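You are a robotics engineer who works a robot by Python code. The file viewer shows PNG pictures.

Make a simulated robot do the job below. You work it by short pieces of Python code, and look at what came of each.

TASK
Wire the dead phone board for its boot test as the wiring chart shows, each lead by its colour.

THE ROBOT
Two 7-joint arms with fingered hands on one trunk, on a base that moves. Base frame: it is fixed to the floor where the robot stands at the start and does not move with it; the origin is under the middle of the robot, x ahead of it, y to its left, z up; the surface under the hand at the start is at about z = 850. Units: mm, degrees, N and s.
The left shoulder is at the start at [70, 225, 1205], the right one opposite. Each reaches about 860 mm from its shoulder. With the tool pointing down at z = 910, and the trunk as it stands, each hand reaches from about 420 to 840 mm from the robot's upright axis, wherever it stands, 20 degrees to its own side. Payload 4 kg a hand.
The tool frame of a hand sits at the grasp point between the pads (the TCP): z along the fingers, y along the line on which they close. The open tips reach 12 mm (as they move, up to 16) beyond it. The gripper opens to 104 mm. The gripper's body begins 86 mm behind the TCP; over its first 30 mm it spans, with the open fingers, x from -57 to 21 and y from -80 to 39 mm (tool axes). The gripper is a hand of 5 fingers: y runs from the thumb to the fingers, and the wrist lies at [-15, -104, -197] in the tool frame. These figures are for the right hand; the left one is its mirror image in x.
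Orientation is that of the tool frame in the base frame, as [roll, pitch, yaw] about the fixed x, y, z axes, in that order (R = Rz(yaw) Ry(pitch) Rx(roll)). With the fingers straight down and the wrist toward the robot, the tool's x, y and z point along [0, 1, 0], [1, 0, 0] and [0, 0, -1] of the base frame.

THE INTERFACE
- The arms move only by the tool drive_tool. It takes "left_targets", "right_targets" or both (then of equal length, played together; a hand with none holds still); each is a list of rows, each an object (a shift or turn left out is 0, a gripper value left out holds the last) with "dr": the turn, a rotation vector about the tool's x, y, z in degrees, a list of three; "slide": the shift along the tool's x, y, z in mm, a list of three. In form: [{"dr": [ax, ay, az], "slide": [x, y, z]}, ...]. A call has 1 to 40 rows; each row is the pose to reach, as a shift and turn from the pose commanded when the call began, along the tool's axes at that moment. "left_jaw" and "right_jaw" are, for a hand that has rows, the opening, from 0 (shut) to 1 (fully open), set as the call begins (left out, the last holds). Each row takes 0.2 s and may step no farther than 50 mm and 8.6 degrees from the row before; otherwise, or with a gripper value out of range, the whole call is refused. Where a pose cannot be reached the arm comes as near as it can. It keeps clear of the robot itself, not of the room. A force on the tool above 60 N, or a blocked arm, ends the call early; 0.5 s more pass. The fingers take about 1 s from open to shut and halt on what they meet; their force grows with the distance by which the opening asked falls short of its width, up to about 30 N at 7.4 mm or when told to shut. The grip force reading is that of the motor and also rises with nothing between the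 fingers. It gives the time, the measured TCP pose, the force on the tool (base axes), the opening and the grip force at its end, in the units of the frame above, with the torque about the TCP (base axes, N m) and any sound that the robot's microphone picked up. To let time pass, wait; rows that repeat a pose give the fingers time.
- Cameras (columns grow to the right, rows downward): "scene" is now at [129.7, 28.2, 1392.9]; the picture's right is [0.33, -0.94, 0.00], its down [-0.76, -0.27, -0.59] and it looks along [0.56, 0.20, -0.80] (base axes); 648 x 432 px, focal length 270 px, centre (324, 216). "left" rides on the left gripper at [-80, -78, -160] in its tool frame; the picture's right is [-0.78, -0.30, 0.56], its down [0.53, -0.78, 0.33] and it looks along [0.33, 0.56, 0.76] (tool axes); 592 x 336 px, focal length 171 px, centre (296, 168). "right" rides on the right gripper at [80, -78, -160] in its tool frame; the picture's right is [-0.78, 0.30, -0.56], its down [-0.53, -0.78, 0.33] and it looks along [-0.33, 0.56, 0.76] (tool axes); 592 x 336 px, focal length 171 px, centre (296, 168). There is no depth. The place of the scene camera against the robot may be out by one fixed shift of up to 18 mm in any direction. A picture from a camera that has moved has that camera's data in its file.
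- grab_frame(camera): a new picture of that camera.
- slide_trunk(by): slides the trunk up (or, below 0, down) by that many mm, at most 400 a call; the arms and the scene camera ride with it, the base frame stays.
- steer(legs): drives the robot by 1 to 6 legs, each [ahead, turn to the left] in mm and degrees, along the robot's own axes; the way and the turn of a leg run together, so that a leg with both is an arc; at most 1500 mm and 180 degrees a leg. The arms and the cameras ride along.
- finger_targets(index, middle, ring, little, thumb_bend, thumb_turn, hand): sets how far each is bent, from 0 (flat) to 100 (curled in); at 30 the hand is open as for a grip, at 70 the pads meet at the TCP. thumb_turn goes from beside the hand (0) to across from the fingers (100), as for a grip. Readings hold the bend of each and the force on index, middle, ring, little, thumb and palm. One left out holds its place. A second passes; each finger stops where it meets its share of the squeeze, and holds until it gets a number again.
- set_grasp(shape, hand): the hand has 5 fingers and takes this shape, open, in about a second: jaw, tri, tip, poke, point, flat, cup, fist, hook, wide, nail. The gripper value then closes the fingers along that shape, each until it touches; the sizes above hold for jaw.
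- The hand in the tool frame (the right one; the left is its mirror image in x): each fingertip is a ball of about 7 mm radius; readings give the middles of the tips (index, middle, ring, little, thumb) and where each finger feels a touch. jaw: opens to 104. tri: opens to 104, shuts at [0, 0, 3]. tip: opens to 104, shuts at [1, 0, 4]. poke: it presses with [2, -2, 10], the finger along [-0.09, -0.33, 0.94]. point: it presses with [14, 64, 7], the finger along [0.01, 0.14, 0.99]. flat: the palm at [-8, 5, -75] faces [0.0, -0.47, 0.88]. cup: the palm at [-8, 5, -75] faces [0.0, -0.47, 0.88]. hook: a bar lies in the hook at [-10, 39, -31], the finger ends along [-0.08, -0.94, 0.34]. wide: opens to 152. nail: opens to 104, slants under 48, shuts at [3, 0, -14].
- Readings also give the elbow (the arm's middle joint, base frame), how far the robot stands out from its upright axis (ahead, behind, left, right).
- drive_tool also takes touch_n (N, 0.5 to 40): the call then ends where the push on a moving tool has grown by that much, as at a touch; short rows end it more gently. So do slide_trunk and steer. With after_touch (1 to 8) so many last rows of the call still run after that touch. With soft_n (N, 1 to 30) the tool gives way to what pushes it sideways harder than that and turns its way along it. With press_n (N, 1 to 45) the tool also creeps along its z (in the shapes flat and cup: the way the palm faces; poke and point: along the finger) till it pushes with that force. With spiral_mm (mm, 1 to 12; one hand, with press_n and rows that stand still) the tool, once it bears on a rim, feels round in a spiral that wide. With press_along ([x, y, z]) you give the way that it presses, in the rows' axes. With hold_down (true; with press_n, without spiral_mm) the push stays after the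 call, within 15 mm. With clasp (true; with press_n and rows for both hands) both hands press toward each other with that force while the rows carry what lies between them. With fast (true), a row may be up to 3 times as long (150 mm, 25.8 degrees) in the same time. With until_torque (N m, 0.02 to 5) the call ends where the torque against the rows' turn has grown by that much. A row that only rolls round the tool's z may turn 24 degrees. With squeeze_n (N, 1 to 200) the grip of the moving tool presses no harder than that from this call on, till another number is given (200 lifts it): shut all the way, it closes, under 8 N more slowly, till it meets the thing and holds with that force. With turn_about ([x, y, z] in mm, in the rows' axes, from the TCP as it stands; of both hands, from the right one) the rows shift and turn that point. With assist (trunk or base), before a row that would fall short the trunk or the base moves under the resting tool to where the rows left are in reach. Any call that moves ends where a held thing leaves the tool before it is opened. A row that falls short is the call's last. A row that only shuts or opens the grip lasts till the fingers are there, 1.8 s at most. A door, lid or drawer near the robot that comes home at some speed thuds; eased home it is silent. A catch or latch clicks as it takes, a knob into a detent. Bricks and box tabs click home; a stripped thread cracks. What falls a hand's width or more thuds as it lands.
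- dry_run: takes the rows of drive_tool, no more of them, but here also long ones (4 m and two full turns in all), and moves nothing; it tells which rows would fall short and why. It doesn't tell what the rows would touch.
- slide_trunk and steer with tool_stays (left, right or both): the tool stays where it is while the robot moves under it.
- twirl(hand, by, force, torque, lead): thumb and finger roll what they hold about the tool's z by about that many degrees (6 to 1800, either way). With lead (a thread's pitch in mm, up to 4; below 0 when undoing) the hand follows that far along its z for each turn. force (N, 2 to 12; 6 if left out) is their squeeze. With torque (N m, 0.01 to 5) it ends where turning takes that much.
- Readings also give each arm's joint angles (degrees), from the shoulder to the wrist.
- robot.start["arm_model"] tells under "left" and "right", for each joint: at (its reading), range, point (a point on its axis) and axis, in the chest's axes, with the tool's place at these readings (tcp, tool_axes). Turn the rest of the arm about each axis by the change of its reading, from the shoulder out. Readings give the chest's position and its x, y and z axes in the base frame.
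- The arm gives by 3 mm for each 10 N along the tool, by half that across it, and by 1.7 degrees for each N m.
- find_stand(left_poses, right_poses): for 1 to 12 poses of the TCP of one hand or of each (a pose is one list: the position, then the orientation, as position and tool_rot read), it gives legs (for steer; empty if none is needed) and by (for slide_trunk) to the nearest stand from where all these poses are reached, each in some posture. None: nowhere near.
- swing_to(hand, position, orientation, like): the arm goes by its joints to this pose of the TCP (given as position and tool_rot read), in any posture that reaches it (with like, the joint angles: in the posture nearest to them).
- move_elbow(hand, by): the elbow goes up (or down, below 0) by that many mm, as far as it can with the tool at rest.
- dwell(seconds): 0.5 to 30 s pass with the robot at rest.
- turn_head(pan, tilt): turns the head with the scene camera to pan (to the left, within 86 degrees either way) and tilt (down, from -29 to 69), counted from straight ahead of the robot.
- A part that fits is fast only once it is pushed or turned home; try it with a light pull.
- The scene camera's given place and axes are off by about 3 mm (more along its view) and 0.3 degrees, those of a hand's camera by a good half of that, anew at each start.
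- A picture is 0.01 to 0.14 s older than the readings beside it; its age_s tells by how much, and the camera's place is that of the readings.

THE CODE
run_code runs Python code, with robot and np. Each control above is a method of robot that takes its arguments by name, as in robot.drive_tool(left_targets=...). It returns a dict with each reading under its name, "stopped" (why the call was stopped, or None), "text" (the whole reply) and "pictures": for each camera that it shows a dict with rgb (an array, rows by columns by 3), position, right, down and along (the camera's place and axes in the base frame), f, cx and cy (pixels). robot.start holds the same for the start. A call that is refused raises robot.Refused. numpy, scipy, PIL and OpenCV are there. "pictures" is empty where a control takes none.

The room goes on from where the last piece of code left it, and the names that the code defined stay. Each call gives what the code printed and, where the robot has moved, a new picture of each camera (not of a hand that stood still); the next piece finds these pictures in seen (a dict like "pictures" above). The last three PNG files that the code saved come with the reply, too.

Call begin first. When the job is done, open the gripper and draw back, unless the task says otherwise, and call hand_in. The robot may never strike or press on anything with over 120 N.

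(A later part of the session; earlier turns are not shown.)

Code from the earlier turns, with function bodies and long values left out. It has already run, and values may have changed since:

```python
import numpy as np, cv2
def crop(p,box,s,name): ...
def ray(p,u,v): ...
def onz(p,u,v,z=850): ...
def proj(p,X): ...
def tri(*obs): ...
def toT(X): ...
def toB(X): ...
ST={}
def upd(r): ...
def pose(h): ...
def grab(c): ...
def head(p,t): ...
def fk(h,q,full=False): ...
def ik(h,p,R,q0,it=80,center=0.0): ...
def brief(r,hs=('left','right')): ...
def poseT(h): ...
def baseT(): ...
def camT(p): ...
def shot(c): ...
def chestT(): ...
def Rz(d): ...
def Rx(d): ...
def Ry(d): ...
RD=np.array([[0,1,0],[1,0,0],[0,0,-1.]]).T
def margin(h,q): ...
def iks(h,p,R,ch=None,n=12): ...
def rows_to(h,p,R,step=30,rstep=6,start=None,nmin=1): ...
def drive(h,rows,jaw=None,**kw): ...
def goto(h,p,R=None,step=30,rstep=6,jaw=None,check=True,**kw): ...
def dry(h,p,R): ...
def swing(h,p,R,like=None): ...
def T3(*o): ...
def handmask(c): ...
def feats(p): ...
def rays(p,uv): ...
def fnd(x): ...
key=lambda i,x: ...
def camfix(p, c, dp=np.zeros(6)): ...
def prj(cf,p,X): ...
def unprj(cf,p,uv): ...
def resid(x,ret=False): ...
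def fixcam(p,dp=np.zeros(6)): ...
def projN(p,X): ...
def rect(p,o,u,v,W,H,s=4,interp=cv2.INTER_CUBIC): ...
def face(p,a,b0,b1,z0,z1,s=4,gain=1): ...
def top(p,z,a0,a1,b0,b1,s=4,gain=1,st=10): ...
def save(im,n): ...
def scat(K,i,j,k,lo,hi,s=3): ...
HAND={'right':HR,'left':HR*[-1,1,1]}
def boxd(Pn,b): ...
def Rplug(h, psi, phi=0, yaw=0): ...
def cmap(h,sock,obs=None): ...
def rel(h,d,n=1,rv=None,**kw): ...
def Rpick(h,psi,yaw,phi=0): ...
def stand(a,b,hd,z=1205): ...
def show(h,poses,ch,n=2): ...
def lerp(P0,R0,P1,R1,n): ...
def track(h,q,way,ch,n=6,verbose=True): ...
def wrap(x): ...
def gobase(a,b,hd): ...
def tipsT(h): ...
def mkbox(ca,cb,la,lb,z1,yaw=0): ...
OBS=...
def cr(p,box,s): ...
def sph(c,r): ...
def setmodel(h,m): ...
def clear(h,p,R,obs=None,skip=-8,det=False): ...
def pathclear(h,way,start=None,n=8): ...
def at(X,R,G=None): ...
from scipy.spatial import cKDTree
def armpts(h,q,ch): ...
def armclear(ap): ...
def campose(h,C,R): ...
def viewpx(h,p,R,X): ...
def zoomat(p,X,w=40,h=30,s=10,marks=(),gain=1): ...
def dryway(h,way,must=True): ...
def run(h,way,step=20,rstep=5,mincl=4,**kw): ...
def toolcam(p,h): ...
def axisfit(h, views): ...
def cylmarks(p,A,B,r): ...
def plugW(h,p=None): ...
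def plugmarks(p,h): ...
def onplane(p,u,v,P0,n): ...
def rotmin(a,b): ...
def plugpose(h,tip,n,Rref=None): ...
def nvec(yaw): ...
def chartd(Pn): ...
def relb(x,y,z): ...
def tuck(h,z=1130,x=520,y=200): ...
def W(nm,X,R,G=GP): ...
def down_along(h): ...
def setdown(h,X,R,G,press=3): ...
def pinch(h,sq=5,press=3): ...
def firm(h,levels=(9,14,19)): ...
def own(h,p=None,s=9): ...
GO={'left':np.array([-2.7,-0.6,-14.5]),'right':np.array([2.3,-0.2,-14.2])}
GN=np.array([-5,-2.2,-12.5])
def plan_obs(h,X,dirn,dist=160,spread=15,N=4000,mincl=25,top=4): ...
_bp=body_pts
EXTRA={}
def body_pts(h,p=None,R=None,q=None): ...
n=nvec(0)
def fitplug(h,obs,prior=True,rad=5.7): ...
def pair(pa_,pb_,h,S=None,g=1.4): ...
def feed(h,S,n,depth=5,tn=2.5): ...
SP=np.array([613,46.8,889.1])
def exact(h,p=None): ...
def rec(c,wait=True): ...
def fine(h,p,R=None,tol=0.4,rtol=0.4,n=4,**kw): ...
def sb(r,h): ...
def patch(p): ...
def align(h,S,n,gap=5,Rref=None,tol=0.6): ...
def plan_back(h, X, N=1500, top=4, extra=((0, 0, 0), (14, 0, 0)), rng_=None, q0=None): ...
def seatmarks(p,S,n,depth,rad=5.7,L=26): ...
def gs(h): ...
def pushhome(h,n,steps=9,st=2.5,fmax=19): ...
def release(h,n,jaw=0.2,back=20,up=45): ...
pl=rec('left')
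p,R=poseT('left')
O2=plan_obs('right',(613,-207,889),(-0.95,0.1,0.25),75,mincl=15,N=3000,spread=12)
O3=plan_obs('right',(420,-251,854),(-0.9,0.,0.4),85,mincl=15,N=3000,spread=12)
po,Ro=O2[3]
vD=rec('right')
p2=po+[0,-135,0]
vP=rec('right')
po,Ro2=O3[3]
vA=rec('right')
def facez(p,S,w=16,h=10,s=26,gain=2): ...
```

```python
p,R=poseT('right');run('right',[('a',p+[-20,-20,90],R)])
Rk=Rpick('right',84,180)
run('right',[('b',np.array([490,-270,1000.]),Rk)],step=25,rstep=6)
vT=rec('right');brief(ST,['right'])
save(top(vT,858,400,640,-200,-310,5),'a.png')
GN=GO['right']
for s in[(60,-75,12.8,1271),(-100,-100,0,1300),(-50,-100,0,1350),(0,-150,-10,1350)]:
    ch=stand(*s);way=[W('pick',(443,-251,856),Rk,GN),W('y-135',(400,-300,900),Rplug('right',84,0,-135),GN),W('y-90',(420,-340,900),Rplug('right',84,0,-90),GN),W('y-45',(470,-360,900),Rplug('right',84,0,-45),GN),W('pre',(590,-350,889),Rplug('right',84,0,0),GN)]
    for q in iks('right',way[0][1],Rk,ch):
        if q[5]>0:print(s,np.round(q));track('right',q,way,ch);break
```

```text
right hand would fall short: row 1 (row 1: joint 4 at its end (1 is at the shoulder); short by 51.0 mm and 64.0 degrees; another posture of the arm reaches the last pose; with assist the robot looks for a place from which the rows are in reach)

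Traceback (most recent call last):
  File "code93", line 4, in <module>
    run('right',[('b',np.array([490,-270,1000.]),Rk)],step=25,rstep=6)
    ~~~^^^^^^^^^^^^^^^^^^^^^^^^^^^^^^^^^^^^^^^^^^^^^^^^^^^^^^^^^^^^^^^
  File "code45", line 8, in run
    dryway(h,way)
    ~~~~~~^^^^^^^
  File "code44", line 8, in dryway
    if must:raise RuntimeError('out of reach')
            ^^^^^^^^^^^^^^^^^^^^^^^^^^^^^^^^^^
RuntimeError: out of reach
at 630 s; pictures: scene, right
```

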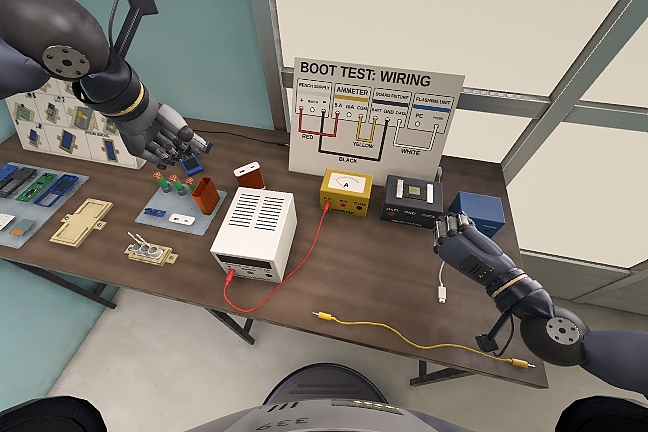

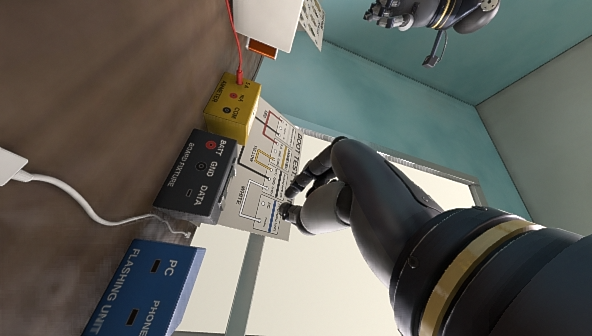

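```python
GN=GO['right'];brief(ST,['right'])
for s in[(60,-75,12.8,1271),(-100,-100,0,1300),(-50,-50,0,1380),(-50,-100,-20,1350)]:
    ch=stand(*s);way=[W('pick',(443,-251,856),Rk,GN),W('y-135',(400,-300,900),Rplug('right',84,0,-135),GN),W('y-90',(420,-340,900),Rplug('right',84,0,-90),GN),W('y-45',(470,-360,900),Rplug('right',84,0,-45),GN),W('pre',(590,-350,889),Rplug('right',84,0,0),GN)]
    for q in iks('right',way[0][1],Rk,ch):
        if q[5]>0:print(s,np.round(q));track('right',q,way,ch);break
```

```text
t=630 stop=None
 right p=[ 516.7 -215.1 1019.1] rpy=[146.3  69.3 144. ] F=[-0.4 -0.  -1. ] gap=5.7 ff=[0.0, 0.1, 0.0, 0.0, 0.0, 0.0] q=[-19  77 -34 140 -65 -40  42]
(60, -75, 12.8, 1271) [ 13.  70. -46. 112. -86.  48. 124.]
   pick [ 24  73 -59 112 -82  44 123] m 32 e 0.0 elb [ 300. -570. 1171.]
   y-135 [ 35  75 -64 115 -75  74  88] m 29 e 0.0 elb [ 313. -570. 1191.]
   y-90 [ 55  68 -84 111 -84  95  58] m 20 e 0.0 elb [ 360. -543. 1191.]
   y-45 [  71   62 -103  112 -101  103   25] m 12 e 0.0 elb [ 399. -517. 1210.]
   pre [  76   55 -109  104 -125   96  -18] m 12 e 0.0 elb [ 427. -489. 1216.]
(-100, -100, 0, 1300) [ 58.  32. -81.  60. -69.  61. 104.]
   pick [ 58  32 -81  60 -70  61 104] m 54 e 0.0 elb [ 219. -482. 1149.]
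   y-135 [ 67  31 -90  60 -67  87  71] m 28 e 0.0 elb [ 239. -480. 1187.]
   y-90 [  73   22 -102   50  -77  101   31] m 14 e 0.0 elb [ 269. -429. 1206.]
   y-45 [  77   17 -111   51  -95   99   -6] m 13 e 0.0 elb [ 281. -404. 1220.]
   pre [  72    5 -109   26 -117   79  -54] m 18 e 0.0 elb [ 283. -333. 1194.]
(-50, -50, 0, 1380) [ 45.  35. -72.  58. -74.  60.  94.]
   pick [ 47  35 -76  58 -71  58  94] m 56 e 0.0 elb [ 228. -450. 1192.]
   y-135 [ 56  37 -87  62 -73  82  64] m 33 e 0.0 elb [ 250. -458. 1228.]
   y-90 [  64   29 -100   54  -84   94   28] m 21 e 0.0 elb [ 286. -417. 1245.]
   y-45 [  68   25 -109   57 -103   92   -3] m 21 e 0.0 elb [ 302. -396. 1258.]
   pre [  66   15 -110   38 -122   73  -46] m 25 e 0.0 elb [ 313. -340. 1242.]
(-50, -100, -20, 1350) [ 56.   0. -81.  33. -75.  67.  91.]
   pick [ 57   0 -83  33 -74  67  90] m 23 e 0.0 elb [ 205. -413. 1170.]
   y-135 [ 63   0 -91  35 -75  91  59] m 22 e 0.0 elb [ 223. -418. 1202.]
   y-90 [ 64 -17 -95   8 -97 103  10] m 5 e 3.1 elb [ 239. -322. 1212.]
   y-45 [  64  -21 -105    8 -113   94  -27] m 2 e 17.7 elb [ 236. -299. 1211.]
   pre [  63  -21 -113    4 -120   69  -62] m 2 e 51.3 elb [ 234. -299. 1207.]
at 630 s; pictures: none, as the robot has not moved
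```

```python
upd(robot.slide_trunk(by=100))
gobase(-50,-55,0);print(chestT()[0])
ph=np.array([480,-270,1060.])
qs=iks('right',ph,Rk,n=16)
for q in qs:print(np.round(q))
qq=[q for q in qs if q[5]>0 and q[2]<-40][0]
r=swing('right',ph,Rk,qq);brief(r,['right'])
upd(robot.set_grasp(shape='nail',hand='right'));drive('right',[{}]*4,jaw=0.27);setmodel('right','nail')
run('right',[W('a',(480,-255,915),Rk,GN)])
vT=rec('right');brief(ST,['right'])
save(top(vT,858,400,500,-210,-290,10),'a.png')
head(-15,58)
```

```text
base [-44.7 -52.1   0.2]
[ -49.2  -53.3 1372. ]
[ 70.  49. -80.  80. -65.  71. 114.]
[ 54.  44. -53.  80.  99. -83. -62.]
[103. -17. 135.  80.  86.  87.  36.]
t=640 stop=None
 right p=[ 480.7 -270.1 1059.6] rpy=[-179.8   -6.   179.7] F=[-0.1 -0.1 -1.5] gap=5.7 ff=[0.0, 0.0, 0.0, 0.0, 0.1, 0.1] q=[ 69  49 -78  80 -67  72 115]
t=646 stop=None
 right p=[ 481.3 -254.2  902.5] rpy=[ 179.7   -6.1 -179.7] F=[-0.2  0.4 -0.2] gap=28.1 ff=[0.0, 0.0, 0.0, 0.0, 0.0, 0.1] q=[ 56  37 -80  60 -68  62  98]
at 647 s; pictures: scene, right, left, a.png
```

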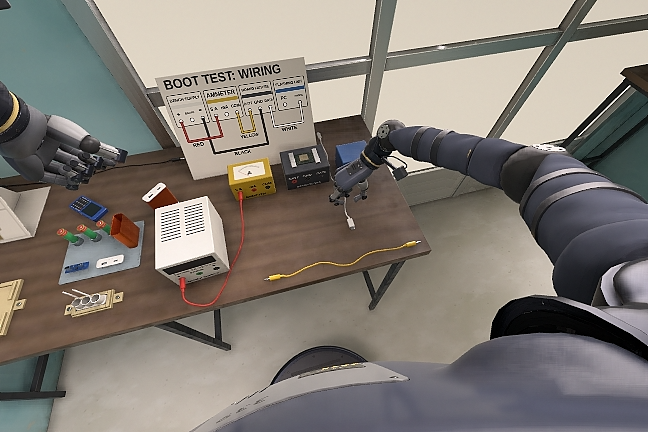

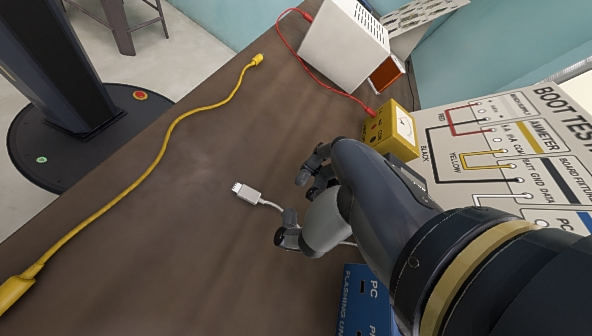

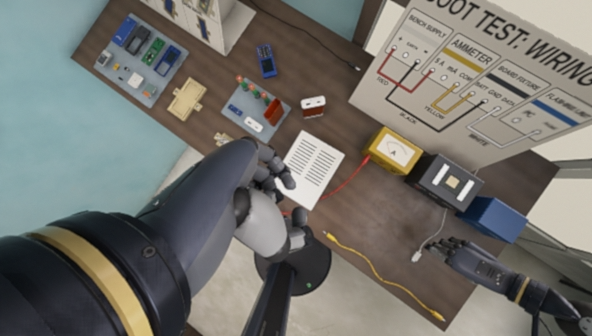

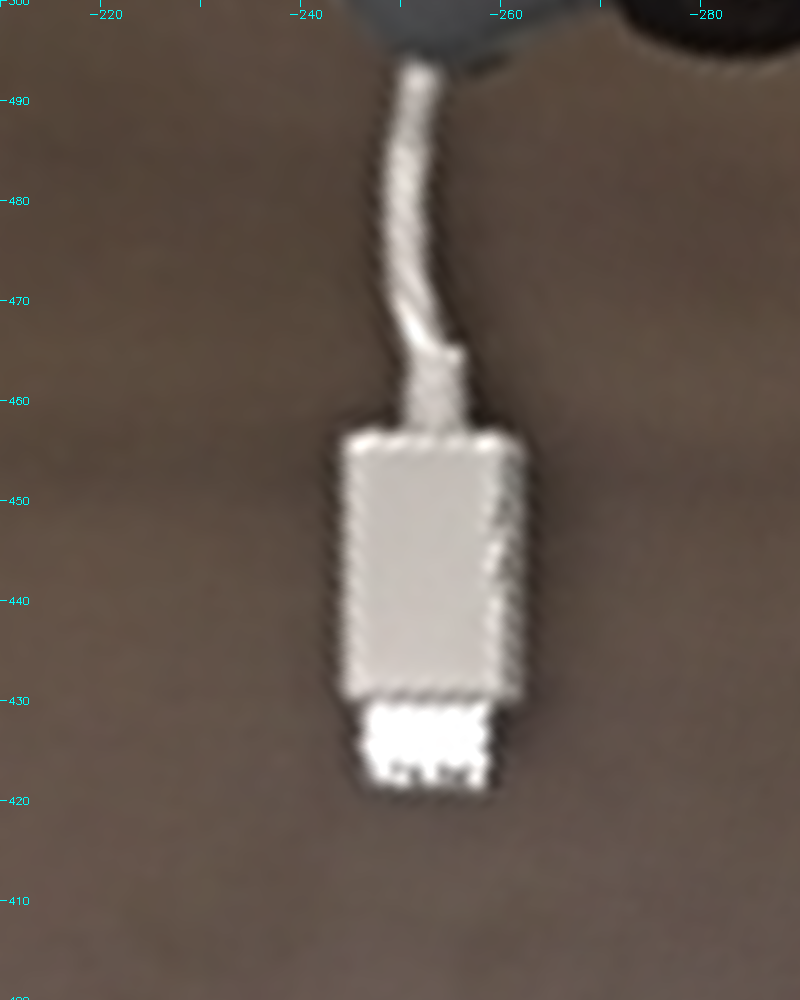

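```python
Rk=Rplug('right',84,-1.5,180)
setdown('right',(446,-251.7),Rk,GO['right'],press=4);i1=own('right')
pinch('right',press=4);i2=own('right');GRP=exact('right')
r=rel('right',(0,0,8),2);print(r['stopped']);gs('right');i3=own('right')
save(np.hstack([i2,i3]),'a.png')
```

```text
down (array([ 446. , -231.4,  856.8]), array([ 445.9, -273.1,  856.7])) [-1.  -2.1  3.9]
  tips [2.3, 20.2, -13.9] [2.2, -21.5, -14.6] touch [[-2.6, -23.7, -7.3]] ff [0.1, 0.1, 0.0, 0.0, 4.4, 0.1] gap 28.2
pinch None (array([ 446.9, -239.7,  856.2]), array([ 446.6, -267.4,  856.4])) [ 1.8 -0.5  4.4]
  tips [2.5, 12.0, -13.8] [2.7, -15.7, -14.5] touch [[0.2, 8.3, -10.0], [-0.3, -11.0, -11.3]] ff [7.8, 0.0, 0.0, 0.1, 9.7, 0.0] gap 11.7
None
  tips [2.8, 11.7, -12.8] [2.7, -15.7, -14.5] touch [[1.7, 6.6, -11.7], [1.9, -8.8, -13.0]] ff [5.4, 0.0, 0.0, 0.0, 5.4, 0.0] gap 11.2
at 659 s; pictures: scene, right, a.png
```

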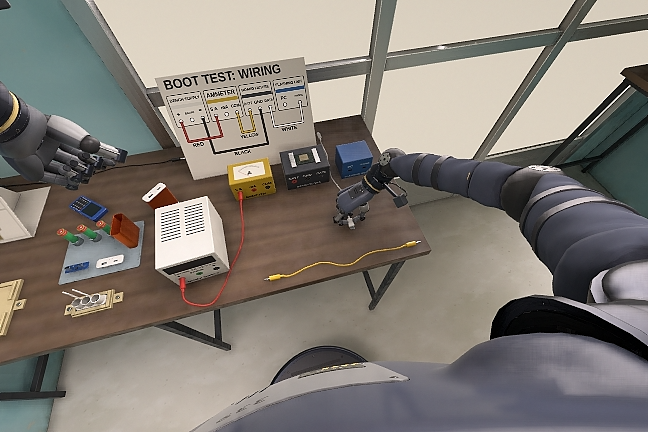

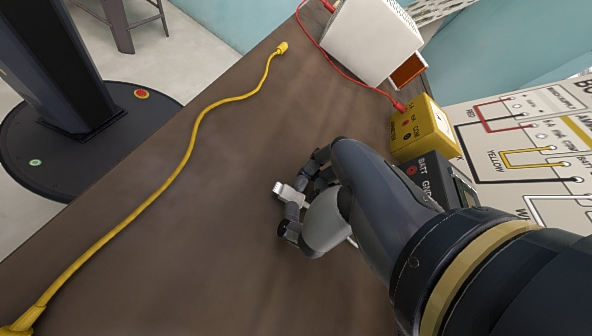

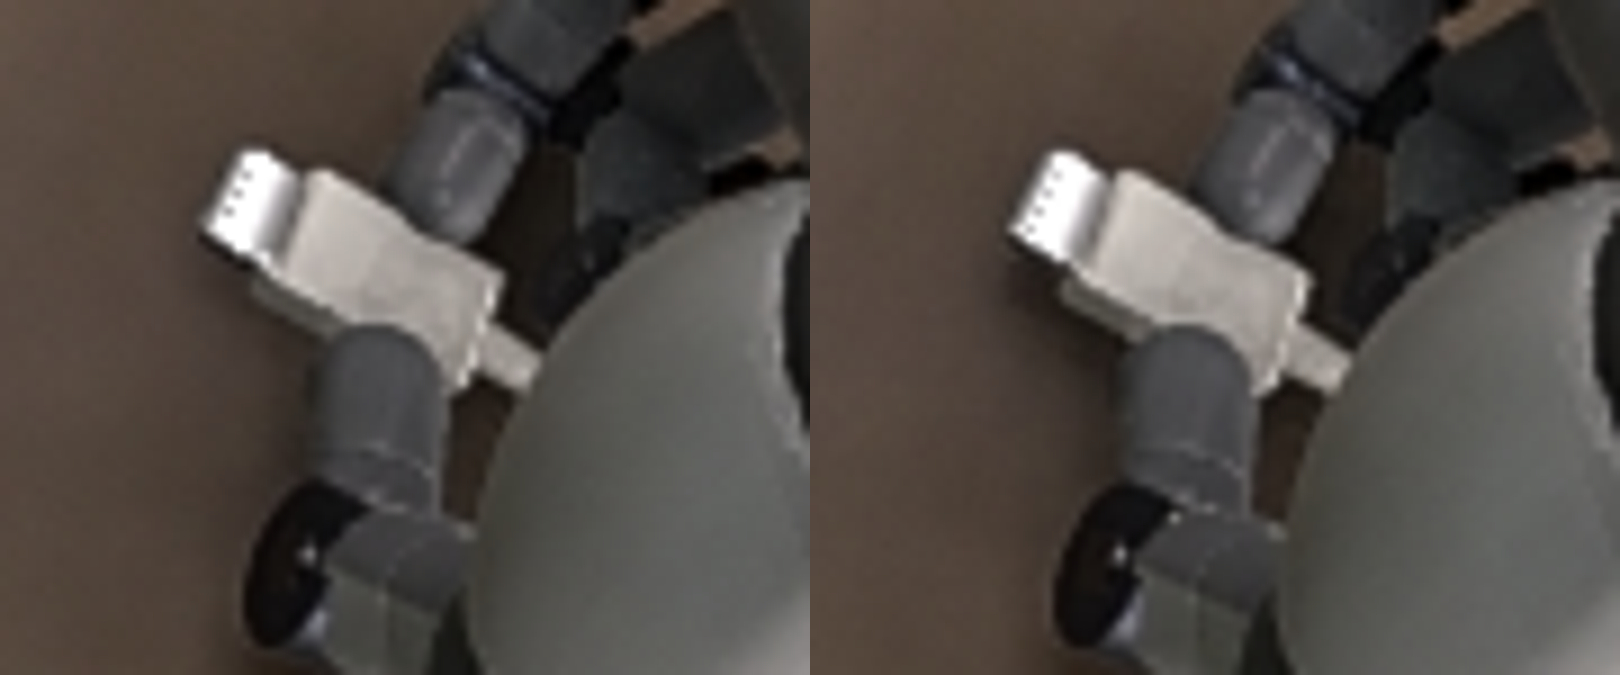

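```python
firm('right',(9,12));i1=own('right')
r=rel('right',(-20,-5,35),6);gs('right')
for k in range(2):
    r=upd(robot.steer(legs=[[-110,0]],touch_n=3));print(r['stopped'],poseT('right')[0],toT(r['right_wrist_force']),r['right_finger forces'])
    if r['stopped']:break
head(-15,45);sc=rec('scene');i2=own('right')
save(np.hstack([i1,i2]),'a.png');save(zoomat(sc,(600,-255,855),70,60,7),'b.png')
```

```text
sq 9 None 8.9
  tips [3.6, 11.6, -12.4] [2.9, -15.0, -15.8] touch [[2.3, 6.8, -9.8], [1.0, -9.4, -12.1]] ff [9.2, 0.0, 0.0, 0.0, 9.1, 0.1] gap 9.8
sq 12 None 11.9
  tips [2.8, 12.5, -12.3] [2.9, -15.0, -15.8] touch [[0.3, 7.4, -9.5], [0.1, -8.5, -10.8]] ff [11.9, 0.0, 0.0, 0.0, 12.0, 0.0] gap 9.7
  tips [2.8, 12.5, -12.3] [1.4, -15.1, -14.9] touch [[0.7, 6.8, -8.5], [0.2, -8.8, -10.7]] ff [11.9, 0.0, 0.1, 0.0, 11.9, 0.1] gap 9.7
None [ 311.3 -254.   885.4] [-0.1  0.3  0. ] [11.9, 0.0, 0.0, 0.1, 11.8, 0.0]
None [ 207.8 -254.3  884.3] [ 0.2 -0.1 -0.8] [11.7, 0.0, 0.0, 0.0, 11.8, 0.0]
zoom scene origin (np.int64(251), np.int64(149)) scale 7
at 670 s; pictures: scene, right, left, a.png, b.png
```

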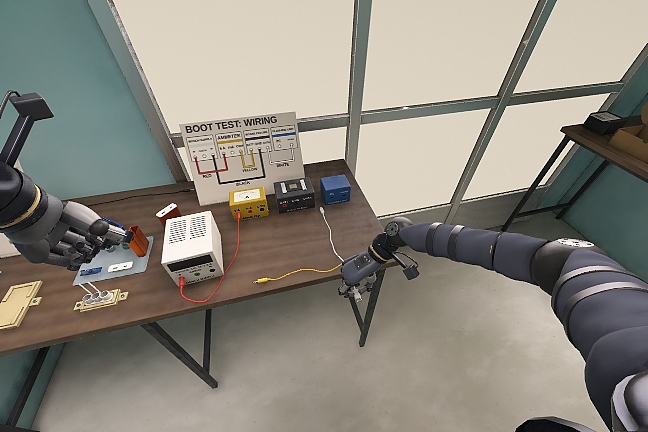

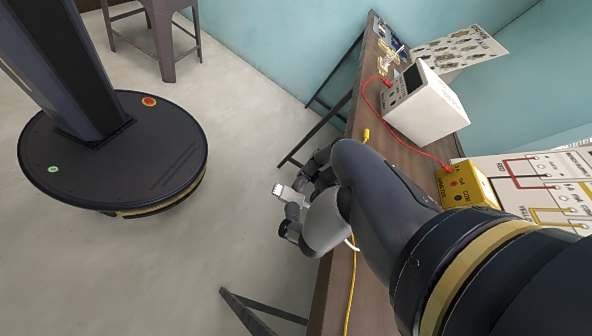

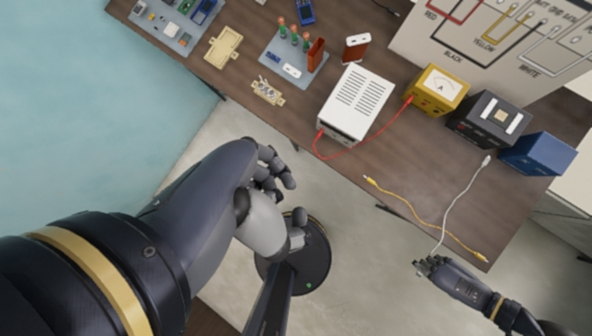

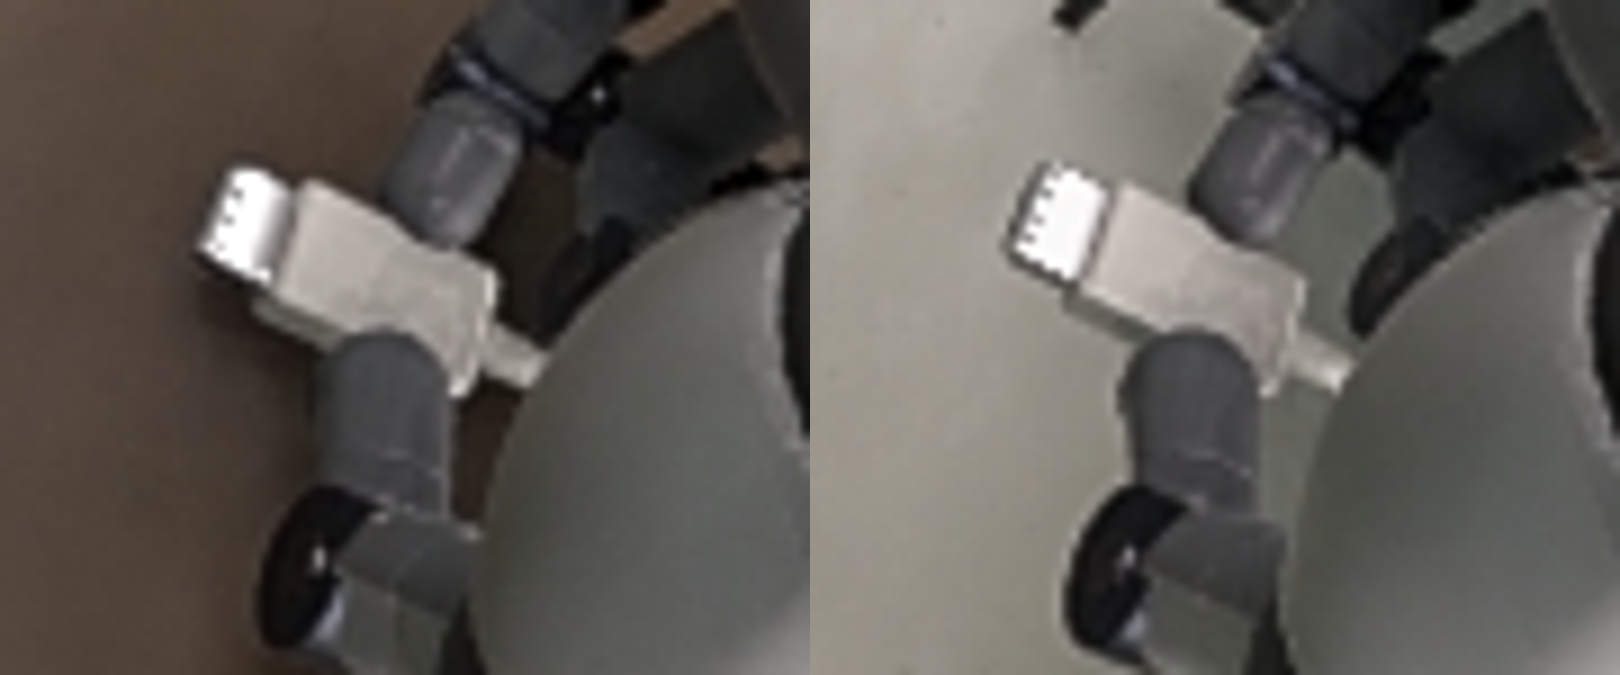

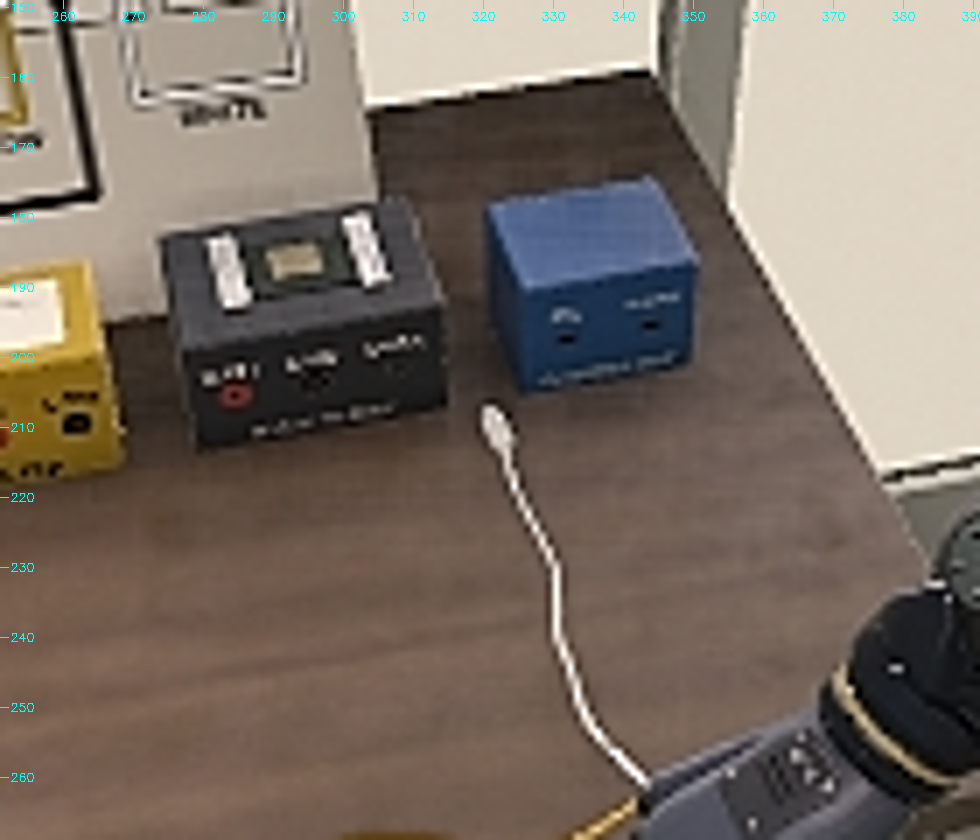

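```python
r=drive('right',[{}]*2,squeeze_n=6);gs('right')
r=rel('right',(-65,0,0),8);gs('right')
GN=np.array([2,-1.2,-11.])
way=[W('y-135',(185,-290,915),Rplug('right',84,0,-135),GN),W('y-90',(250,-335,915),Rplug('right',84,0,-90),GN)]
run('right',way,step=15,rstep=5);gs('right');sc1=rec('scene')
r=upd(robot.steer(legs=[[130,0]]));gs('right');print(poseT('right')[0])
sc=rec('scene');i2=own('right')
save(i2,'a.png');save(np.hstack([zoomat(q,(420,-280,855),70,70,6) for q in(sc1,sc)]),'b.png')
```

```text
tips [4.3, 11.9, -12.2] [1.9, -15.1, -14.5] touch [[0.7, 7.0, -10.3], [1.3, -9.7, -13.3]] ff [8.5, 0.0, 0.0, 0.0, 8.4, 0.0] gap 9.9
  tips [4.3, 11.9, -12.2] [1.9, -15.1, -14.5] touch [[1.9, 7.2, -11.2], [2.2, -9.2, -13.3]] ff [7.6, 0.1, 0.0, 0.0, 7.5, 0.0] gap 10.0
goto right stop None err [-1.7 -2.3 -1. ] 0.3
  tips [4.3, 11.9, -12.2] [4.1, -15.3, -15.6] touch [[1.9, 7.1, -11.1], [2.0, -9.3, -13.3]] ff [7.6, 0.0, 0.0, 0.0, 7.6, 0.0] gap 10.0
  tips [4.3, 11.9, -12.2] [4.1, -15.3, -15.6] touch [[2.4, 7.8, -11.3], [1.6, -9.1, -12.9]] ff [7.6, 0.0, 0.1, 0.1, 7.6, 0.1] gap 10.0
[ 374.1 -336.5  904.9]
zoom scene origin (np.int64(271), np.int64(173)) scale 6
zoom scene origin (np.int64(284), np.int64(205)) scale 6
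at 682 s; pictures: scene, right, left, a.png, b.png
```

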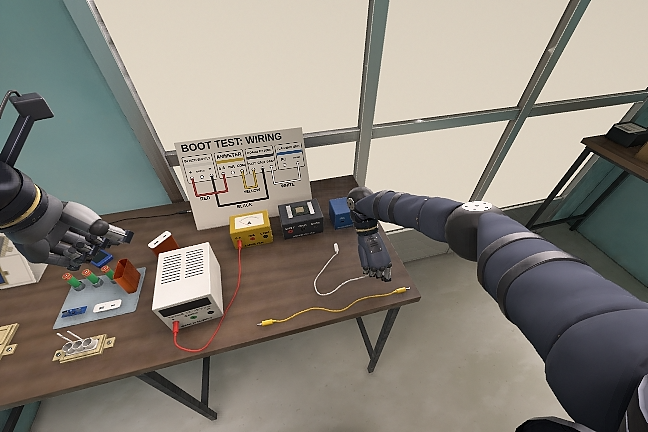

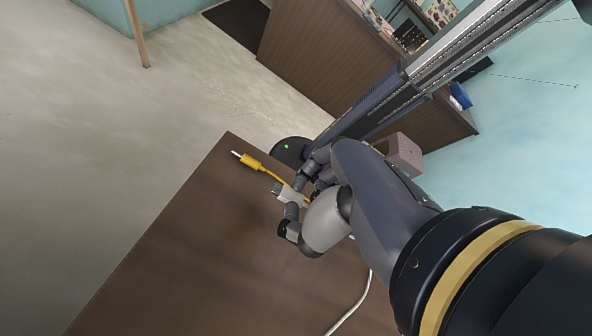

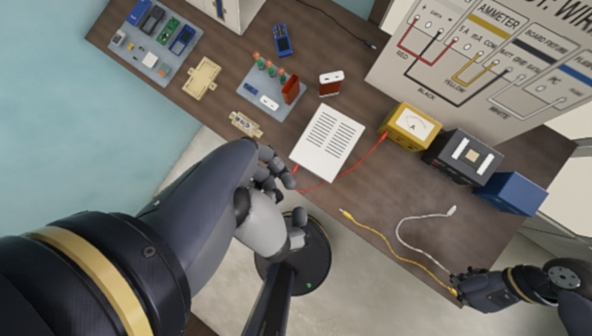

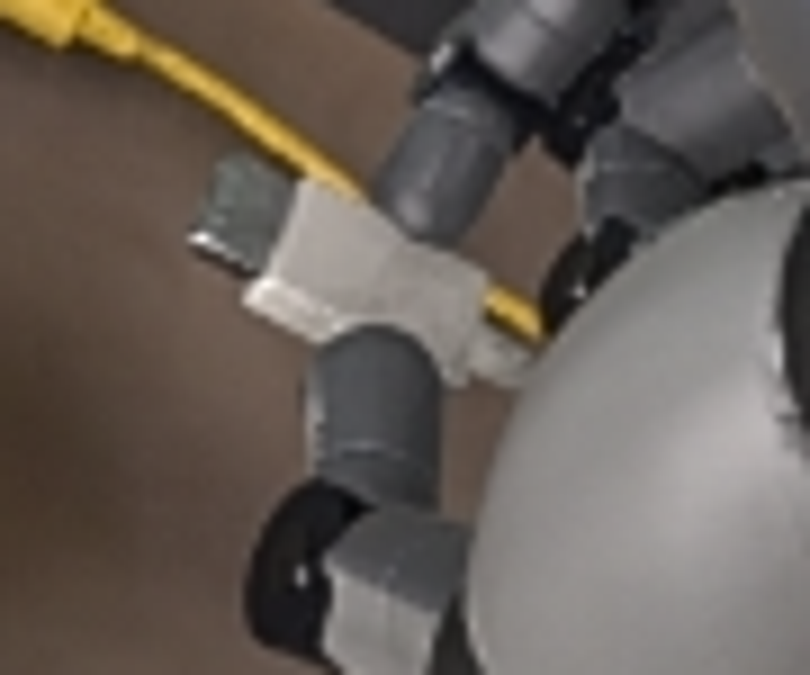

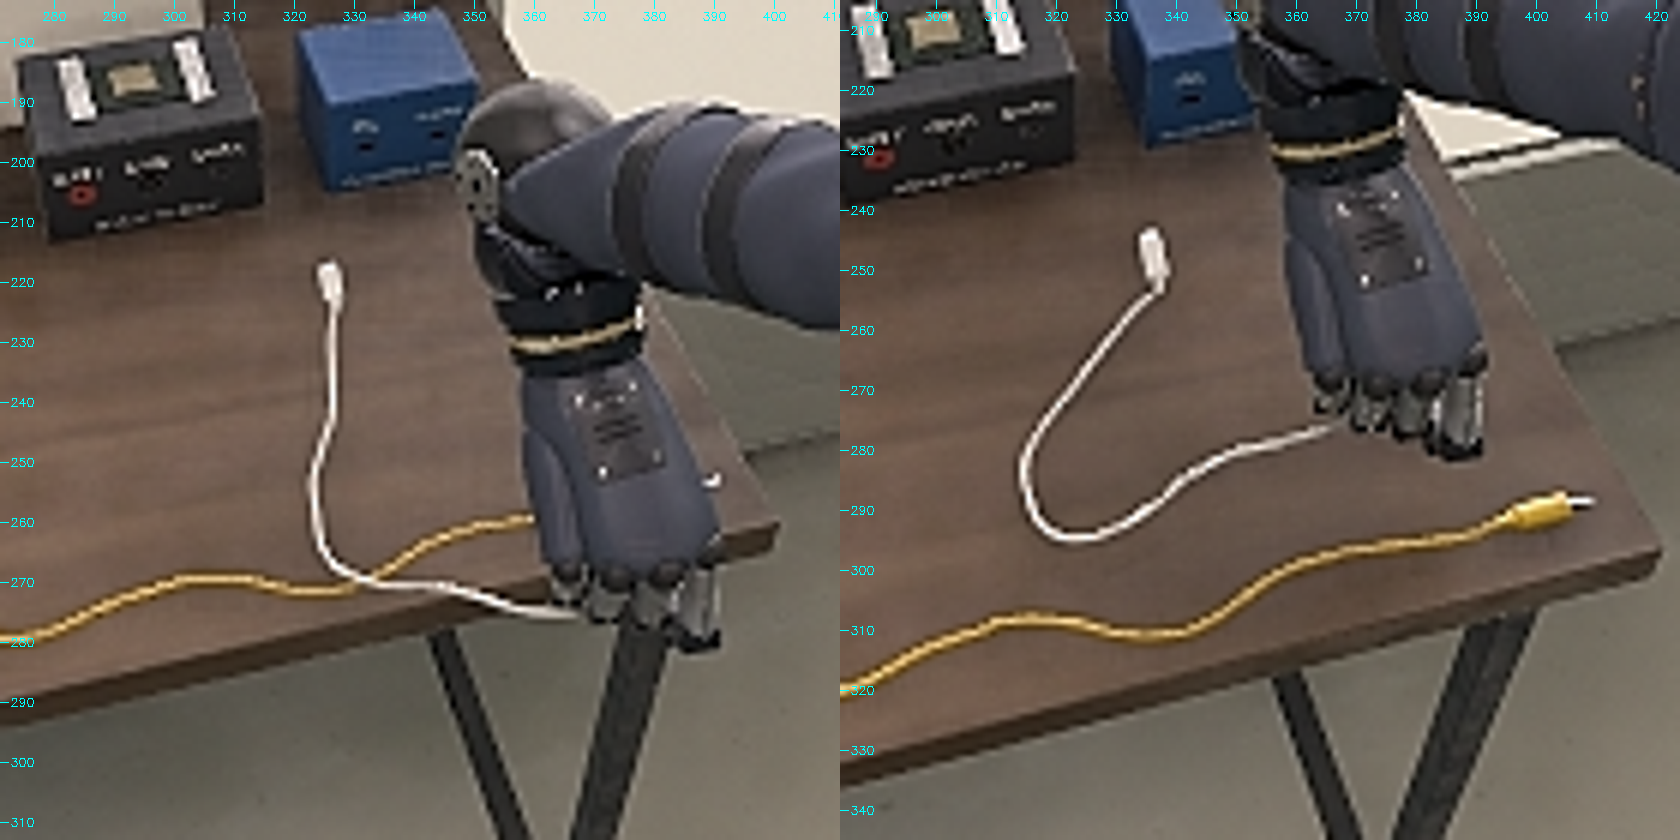

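```python
run('right',[W('y-45',(430,-360,905),Rplug('right',84,0,-45),GN),W('y0',(470,-355,897),Rplug('right',84,0,-5),GN)],step=15,rstep=5)
r=upd(robot.steer(legs=[[0,-25],[170,0],[0,20]],tool_stays='right'));print(r['stopped'],baseT());brief(r);gs('right')
run('right',[W('pre',(555,-350,893),Rplug('right',82,0,0),GN)],step=12)
brief(ST);print(chestT()[0])
setmodel('left','nail');EXTRA['right']=[np.array([25,0,0]),np.array([45,0,0])]
OB=plan_obs('left',(598,-350,889),(-0.3,0.9,0.25),185,mincl=18,N=5000)
```

```text
None [-138.6  -58.3  -13.7]
t=689 stop=None
 left p=[ 375.2   35.5 1230.8] rpy=[-148.8   17.3  144.1] F=[ 0.5 -0.5 -0.3] gap=20.8 ff=[0.0, 0.0, 0.1, 0.0, 0.0, 0.1] q=[ 112   62 -102  122  -93   80  -51]
 right p=[ 469.6 -354.6  885.1] rpy=[179.8  -6.4  -5.2] F=[-0.6  1.2 -0.6] gap=9.9 ff=[6.4, 0.1, 0.0, 0.0, 6.6, 0.0] q=[  66   -6 -114   22 -117   74  -50]
  tips [4.3, 11.9, -12.2] [3.2, -15.2, -14.8] touch [[1.9, 7.4, -12.0], [2.3, -9.5, -14.9]] ff [6.4, 0.1, 0.0, 0.0, 6.6, 0.0] gap 9.9
right hand would fall short: row 1 (row 1: the arm is stretched; short by 78.0 mm and 5.0 degrees; the last pose is in reach with the trunk moved by -200.0 mm; with assist the robot looks for a place from which the rows are in reach)

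Traceback (most recent call last):
  File "code99", line 4, in <module>
    run('right',[W('pre',(555,-350,893),Rplug('right',82,0,0),GN)],step=12)
    ~~~^^^^^^^^^^^^^^^^^^^^^^^^^^^^^^^^^^^^^^^^^^^^^^^^^^^^^^^^^^^^^^^^^^^^
  File "code45", line 8, in run
    dryway(h,way)
    ~~~~~~^^^^^^^
  File "code44", line 8, in dryway
    if must:raise RuntimeError('out of reach')
            ^^^^^^^^^^^^^^^^^^^^^^^^^^^^^^^^^^
RuntimeError: out of reach
at 689 s; pictures: scene, right, left
```

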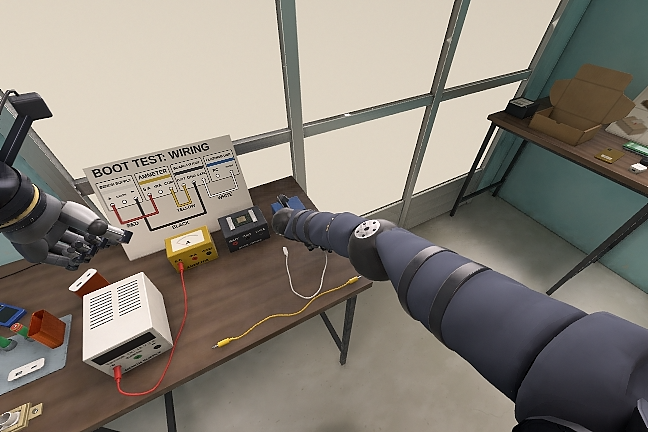

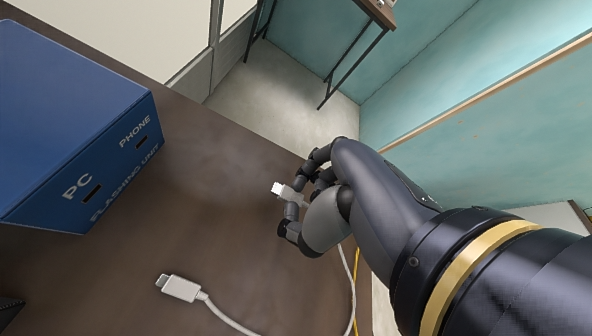

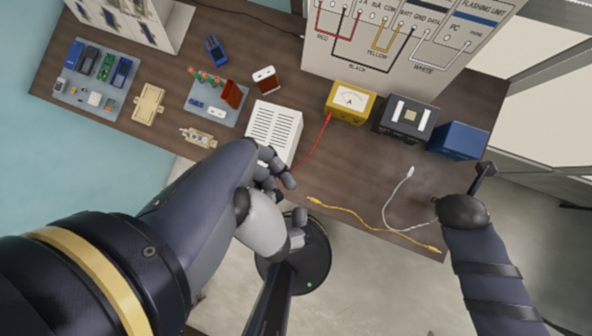

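```python
r=upd(robot.steer(legs=[[185,0],[0,8]],tool_stays='right'));print(r['stopped'],baseT())
r=upd(robot.slide_trunk(by=-50,tool_stays='right'));brief(r);gs('right')
run('right',[W('pre',(555,-350,893),Rplug('right',82,0,0),GN)],step=12)
brief(ST);print(chestT()[0])
setmodel('left','nail');EXTRA['right']=[np.array([25,0,0]),np.array([45,0,0])]
OB=plan_obs('left',(598,-350,889),(-0.3,0.9,0.25),185,mincl=18,N=5000)
```

```text
None [ 35.3 -99.1  -4.9]
t=696 stop=None
 left p=[ 533.8   63.7 1180.5] rpy=[-148.7   17.1  152.1] F=[0.5 0.4 0. ] gap=20.8 ff=[0.1, 0.0, 0.0, 0.1, 0.0, 0.0] q=[ 111   61 -102  122  -93   80  -51]
 right p=[ 470.  -355.2  886.3] rpy=[179.9  -6.5  -5. ] F=[-0.6 -0.6  0.2] gap=9.9 ff=[7.0, 0.0, 0.0, 0.0, 6.9, 0.1] q=[  77   29 -119  101 -122   95   -4]
  tips [4.3, 11.9, -12.2] [2.5, -15.3, -15.1] touch [[2.2, 7.1, -11.1], [2.3, -9.2, -14.1]] ff [7.0, 0.0, 0.0, 0.0, 6.9, 0.1] gap 9.9
t=698 stop=None
 left p=[ 534.3   63.8 1180.1] rpy=[-148.7   17.1  152.1] F=[-0.6 -0.2 -0.3] gap=20.8 ff=[0.1, 0.1, 0.0, 0.1, 0.0, 0.0] q=[ 111   61 -102  122  -93   80  -51]
 right p=[ 554.4 -349.   880. ] rpy=[180.   -8.1   0.1] F=[ 0.5  0.1 -0.3] gap=9.9 ff=[6.8, 0.0, 0.0, 0.1, 7.0, 0.0] q=[  77   23 -118   85 -123   88  -17]
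[  39.9  -97.  1324. ]
[ 449. -333.  922.] [ -90.  -32. -172.] cl 36 25 56 D 206 [-31.  91.  26.] [ 47.  13. -87.  79. -78.  32. -25.] [ 375.  152. 1104.] [476. 185.]
[ 429. -329.  929.] [-82. -14. 171.] cl 32 42 41 D 194 [-28.  89.  35.] [ 44.  14. -84.  78. -72.  35. -57.] [ 362.  158. 1091.] [485.  95.]
[ 458. -321.  922.] [ -89.  -23. -178.] cl 34 23 58 D 209 [-21.  92.  32.] [ 48.  14. -87.  79. -78.  34. -35.] [ 379.  160. 1109.] [450. 161.]
[ 453. -359.  923.] [ -80.    5. -180.] cl 22 27 53 D 196 [-36.  82.  45.] [  48.   10.  -95.   78. -100.   10.  -37.] [ 376.  138. 1103.] [398.  83.]
49 [0, 4, 0, 0]
at 698 s; pictures: scene, right, left
```

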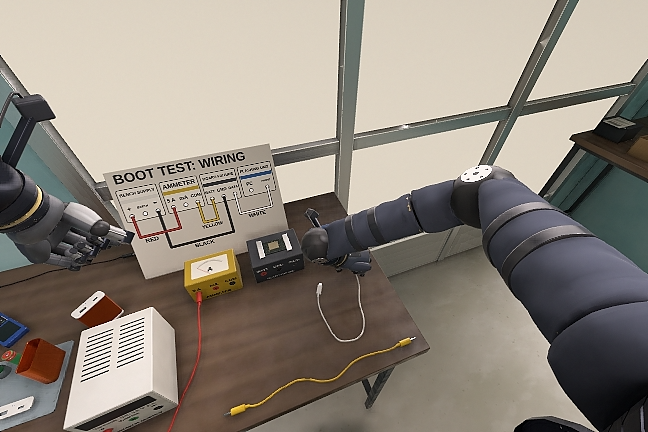

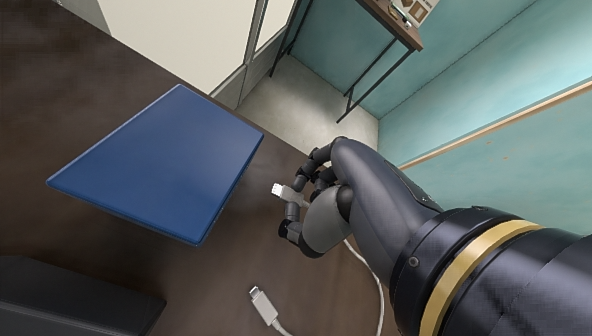

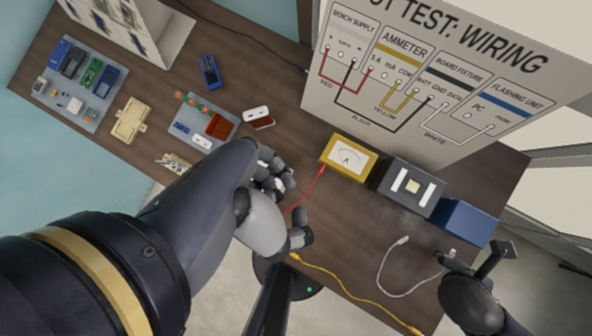

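```python
_run=run
def run(h,way,minoth=12,**kw):
    o='right' if h=='left' else 'left';oh,oa=_bp(o);T=cKDTree(oh);Ta=cKDTree(oa);P_,R_=poseT(h)
    for nm,p,R in way:
        m=min(min(T.query(HAND[h][::6]@b.T+a)[0].min(),Ta.query(HAND[h][::6]@b.T+a)[0].min()-55) for a,b in lerp(P_,R_,p,R,8));P_,R_=p,R
        if m<minoth:raise RuntimeError('near other hand %s %.0f'%(nm,m))
    return _run(h,way,**kw)
po,Ro=OB[2]
run('left',[('a',np.array([450,-130,1080.]),Ro),('b',po+[-10,110,50],Ro),('o',po,Ro)],step=25)
pl=rec('left');pr=rec('right',False);gs('right')
# USB model: frame origin at the tip centre, x along the plug, y across (left), z up
USB={'A':dict(shell=(9.5,12,4.5),body=(26,15.5,7.8)),'C':dict(shell=(6.8,8.3,2.6),body=(21,12,6.5))}
def boxedges(x0,x1,w,h_):
    c=lambda x:np.array([[x,w/2,h_/2],[x,-w/2,h_/2],[x,-w/2,-h_/2],[x,w/2,-h_/2],[x,w/2,h_/2]])
    return [c(x0),c(x1)]+[np.array([c(x0)[i],c(x1)[i]]) for i in range(4)]
def usbedges(k):
    s=USB[k]['shell'];b=USB[k]['body'];return boxedges(0,-s[0],*s[1:])+boxedges(-s[0],-s[0]-b[0],*b[1:])
UP={}
def usbW(h,p=None):
    t,R=p['tools'][h] if p else poseT(h);return t+R@UP[h][0],R@UP[h][1]
def usbmarks(p,h):
    T,Q=usbW(h,p);return [e@Q.T+T for e in usbedges(UP[h][2])]
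UP['right']=(GRP[1].T@(np.array([421.3,-252.5,854.2])-GRP[0]),GRP[1].T@Rz(180),'A')
def upair(pa_,pb_,h,g=1.3,marks=True):
    T,Q=usbW(h,pa_);T2,Q2=usbW(h,pb_)
    return np.hstack([zoomat(pa_,T-10*Q[:,0],36,25,12,usbmarks(pa_,h) if marks else [],g),zoomat(pb_,T2-17*Q2[:,0],25,20,15,usbmarks(pb_,h) if marks else [],g)])
save(upair(pl,pr,'right'),'a.png');save(upair(pl,pr,'right',marks=False),'b.png')
```

```text
tips [4.3, 11.9, -12.2] [2.5, -15.3, -15.1] touch [[3.2, 6.7, -12.7], [2.0, -8.7, -13.9]] ff [6.8, 0.0, 0.0, 0.0, 6.8, 0.1] gap 9.8
zoom left origin (np.int64(374), np.int64(145)) scale 12
zoom right origin (np.int64(263), np.int64(175)) scale 15
zoom left origin (np.int64(374), np.int64(145)) scale 12
zoom right origin (np.int64(263), np.int64(175)) scale 15
at 706 s; pictures: scene, left, a.png, b.png
```

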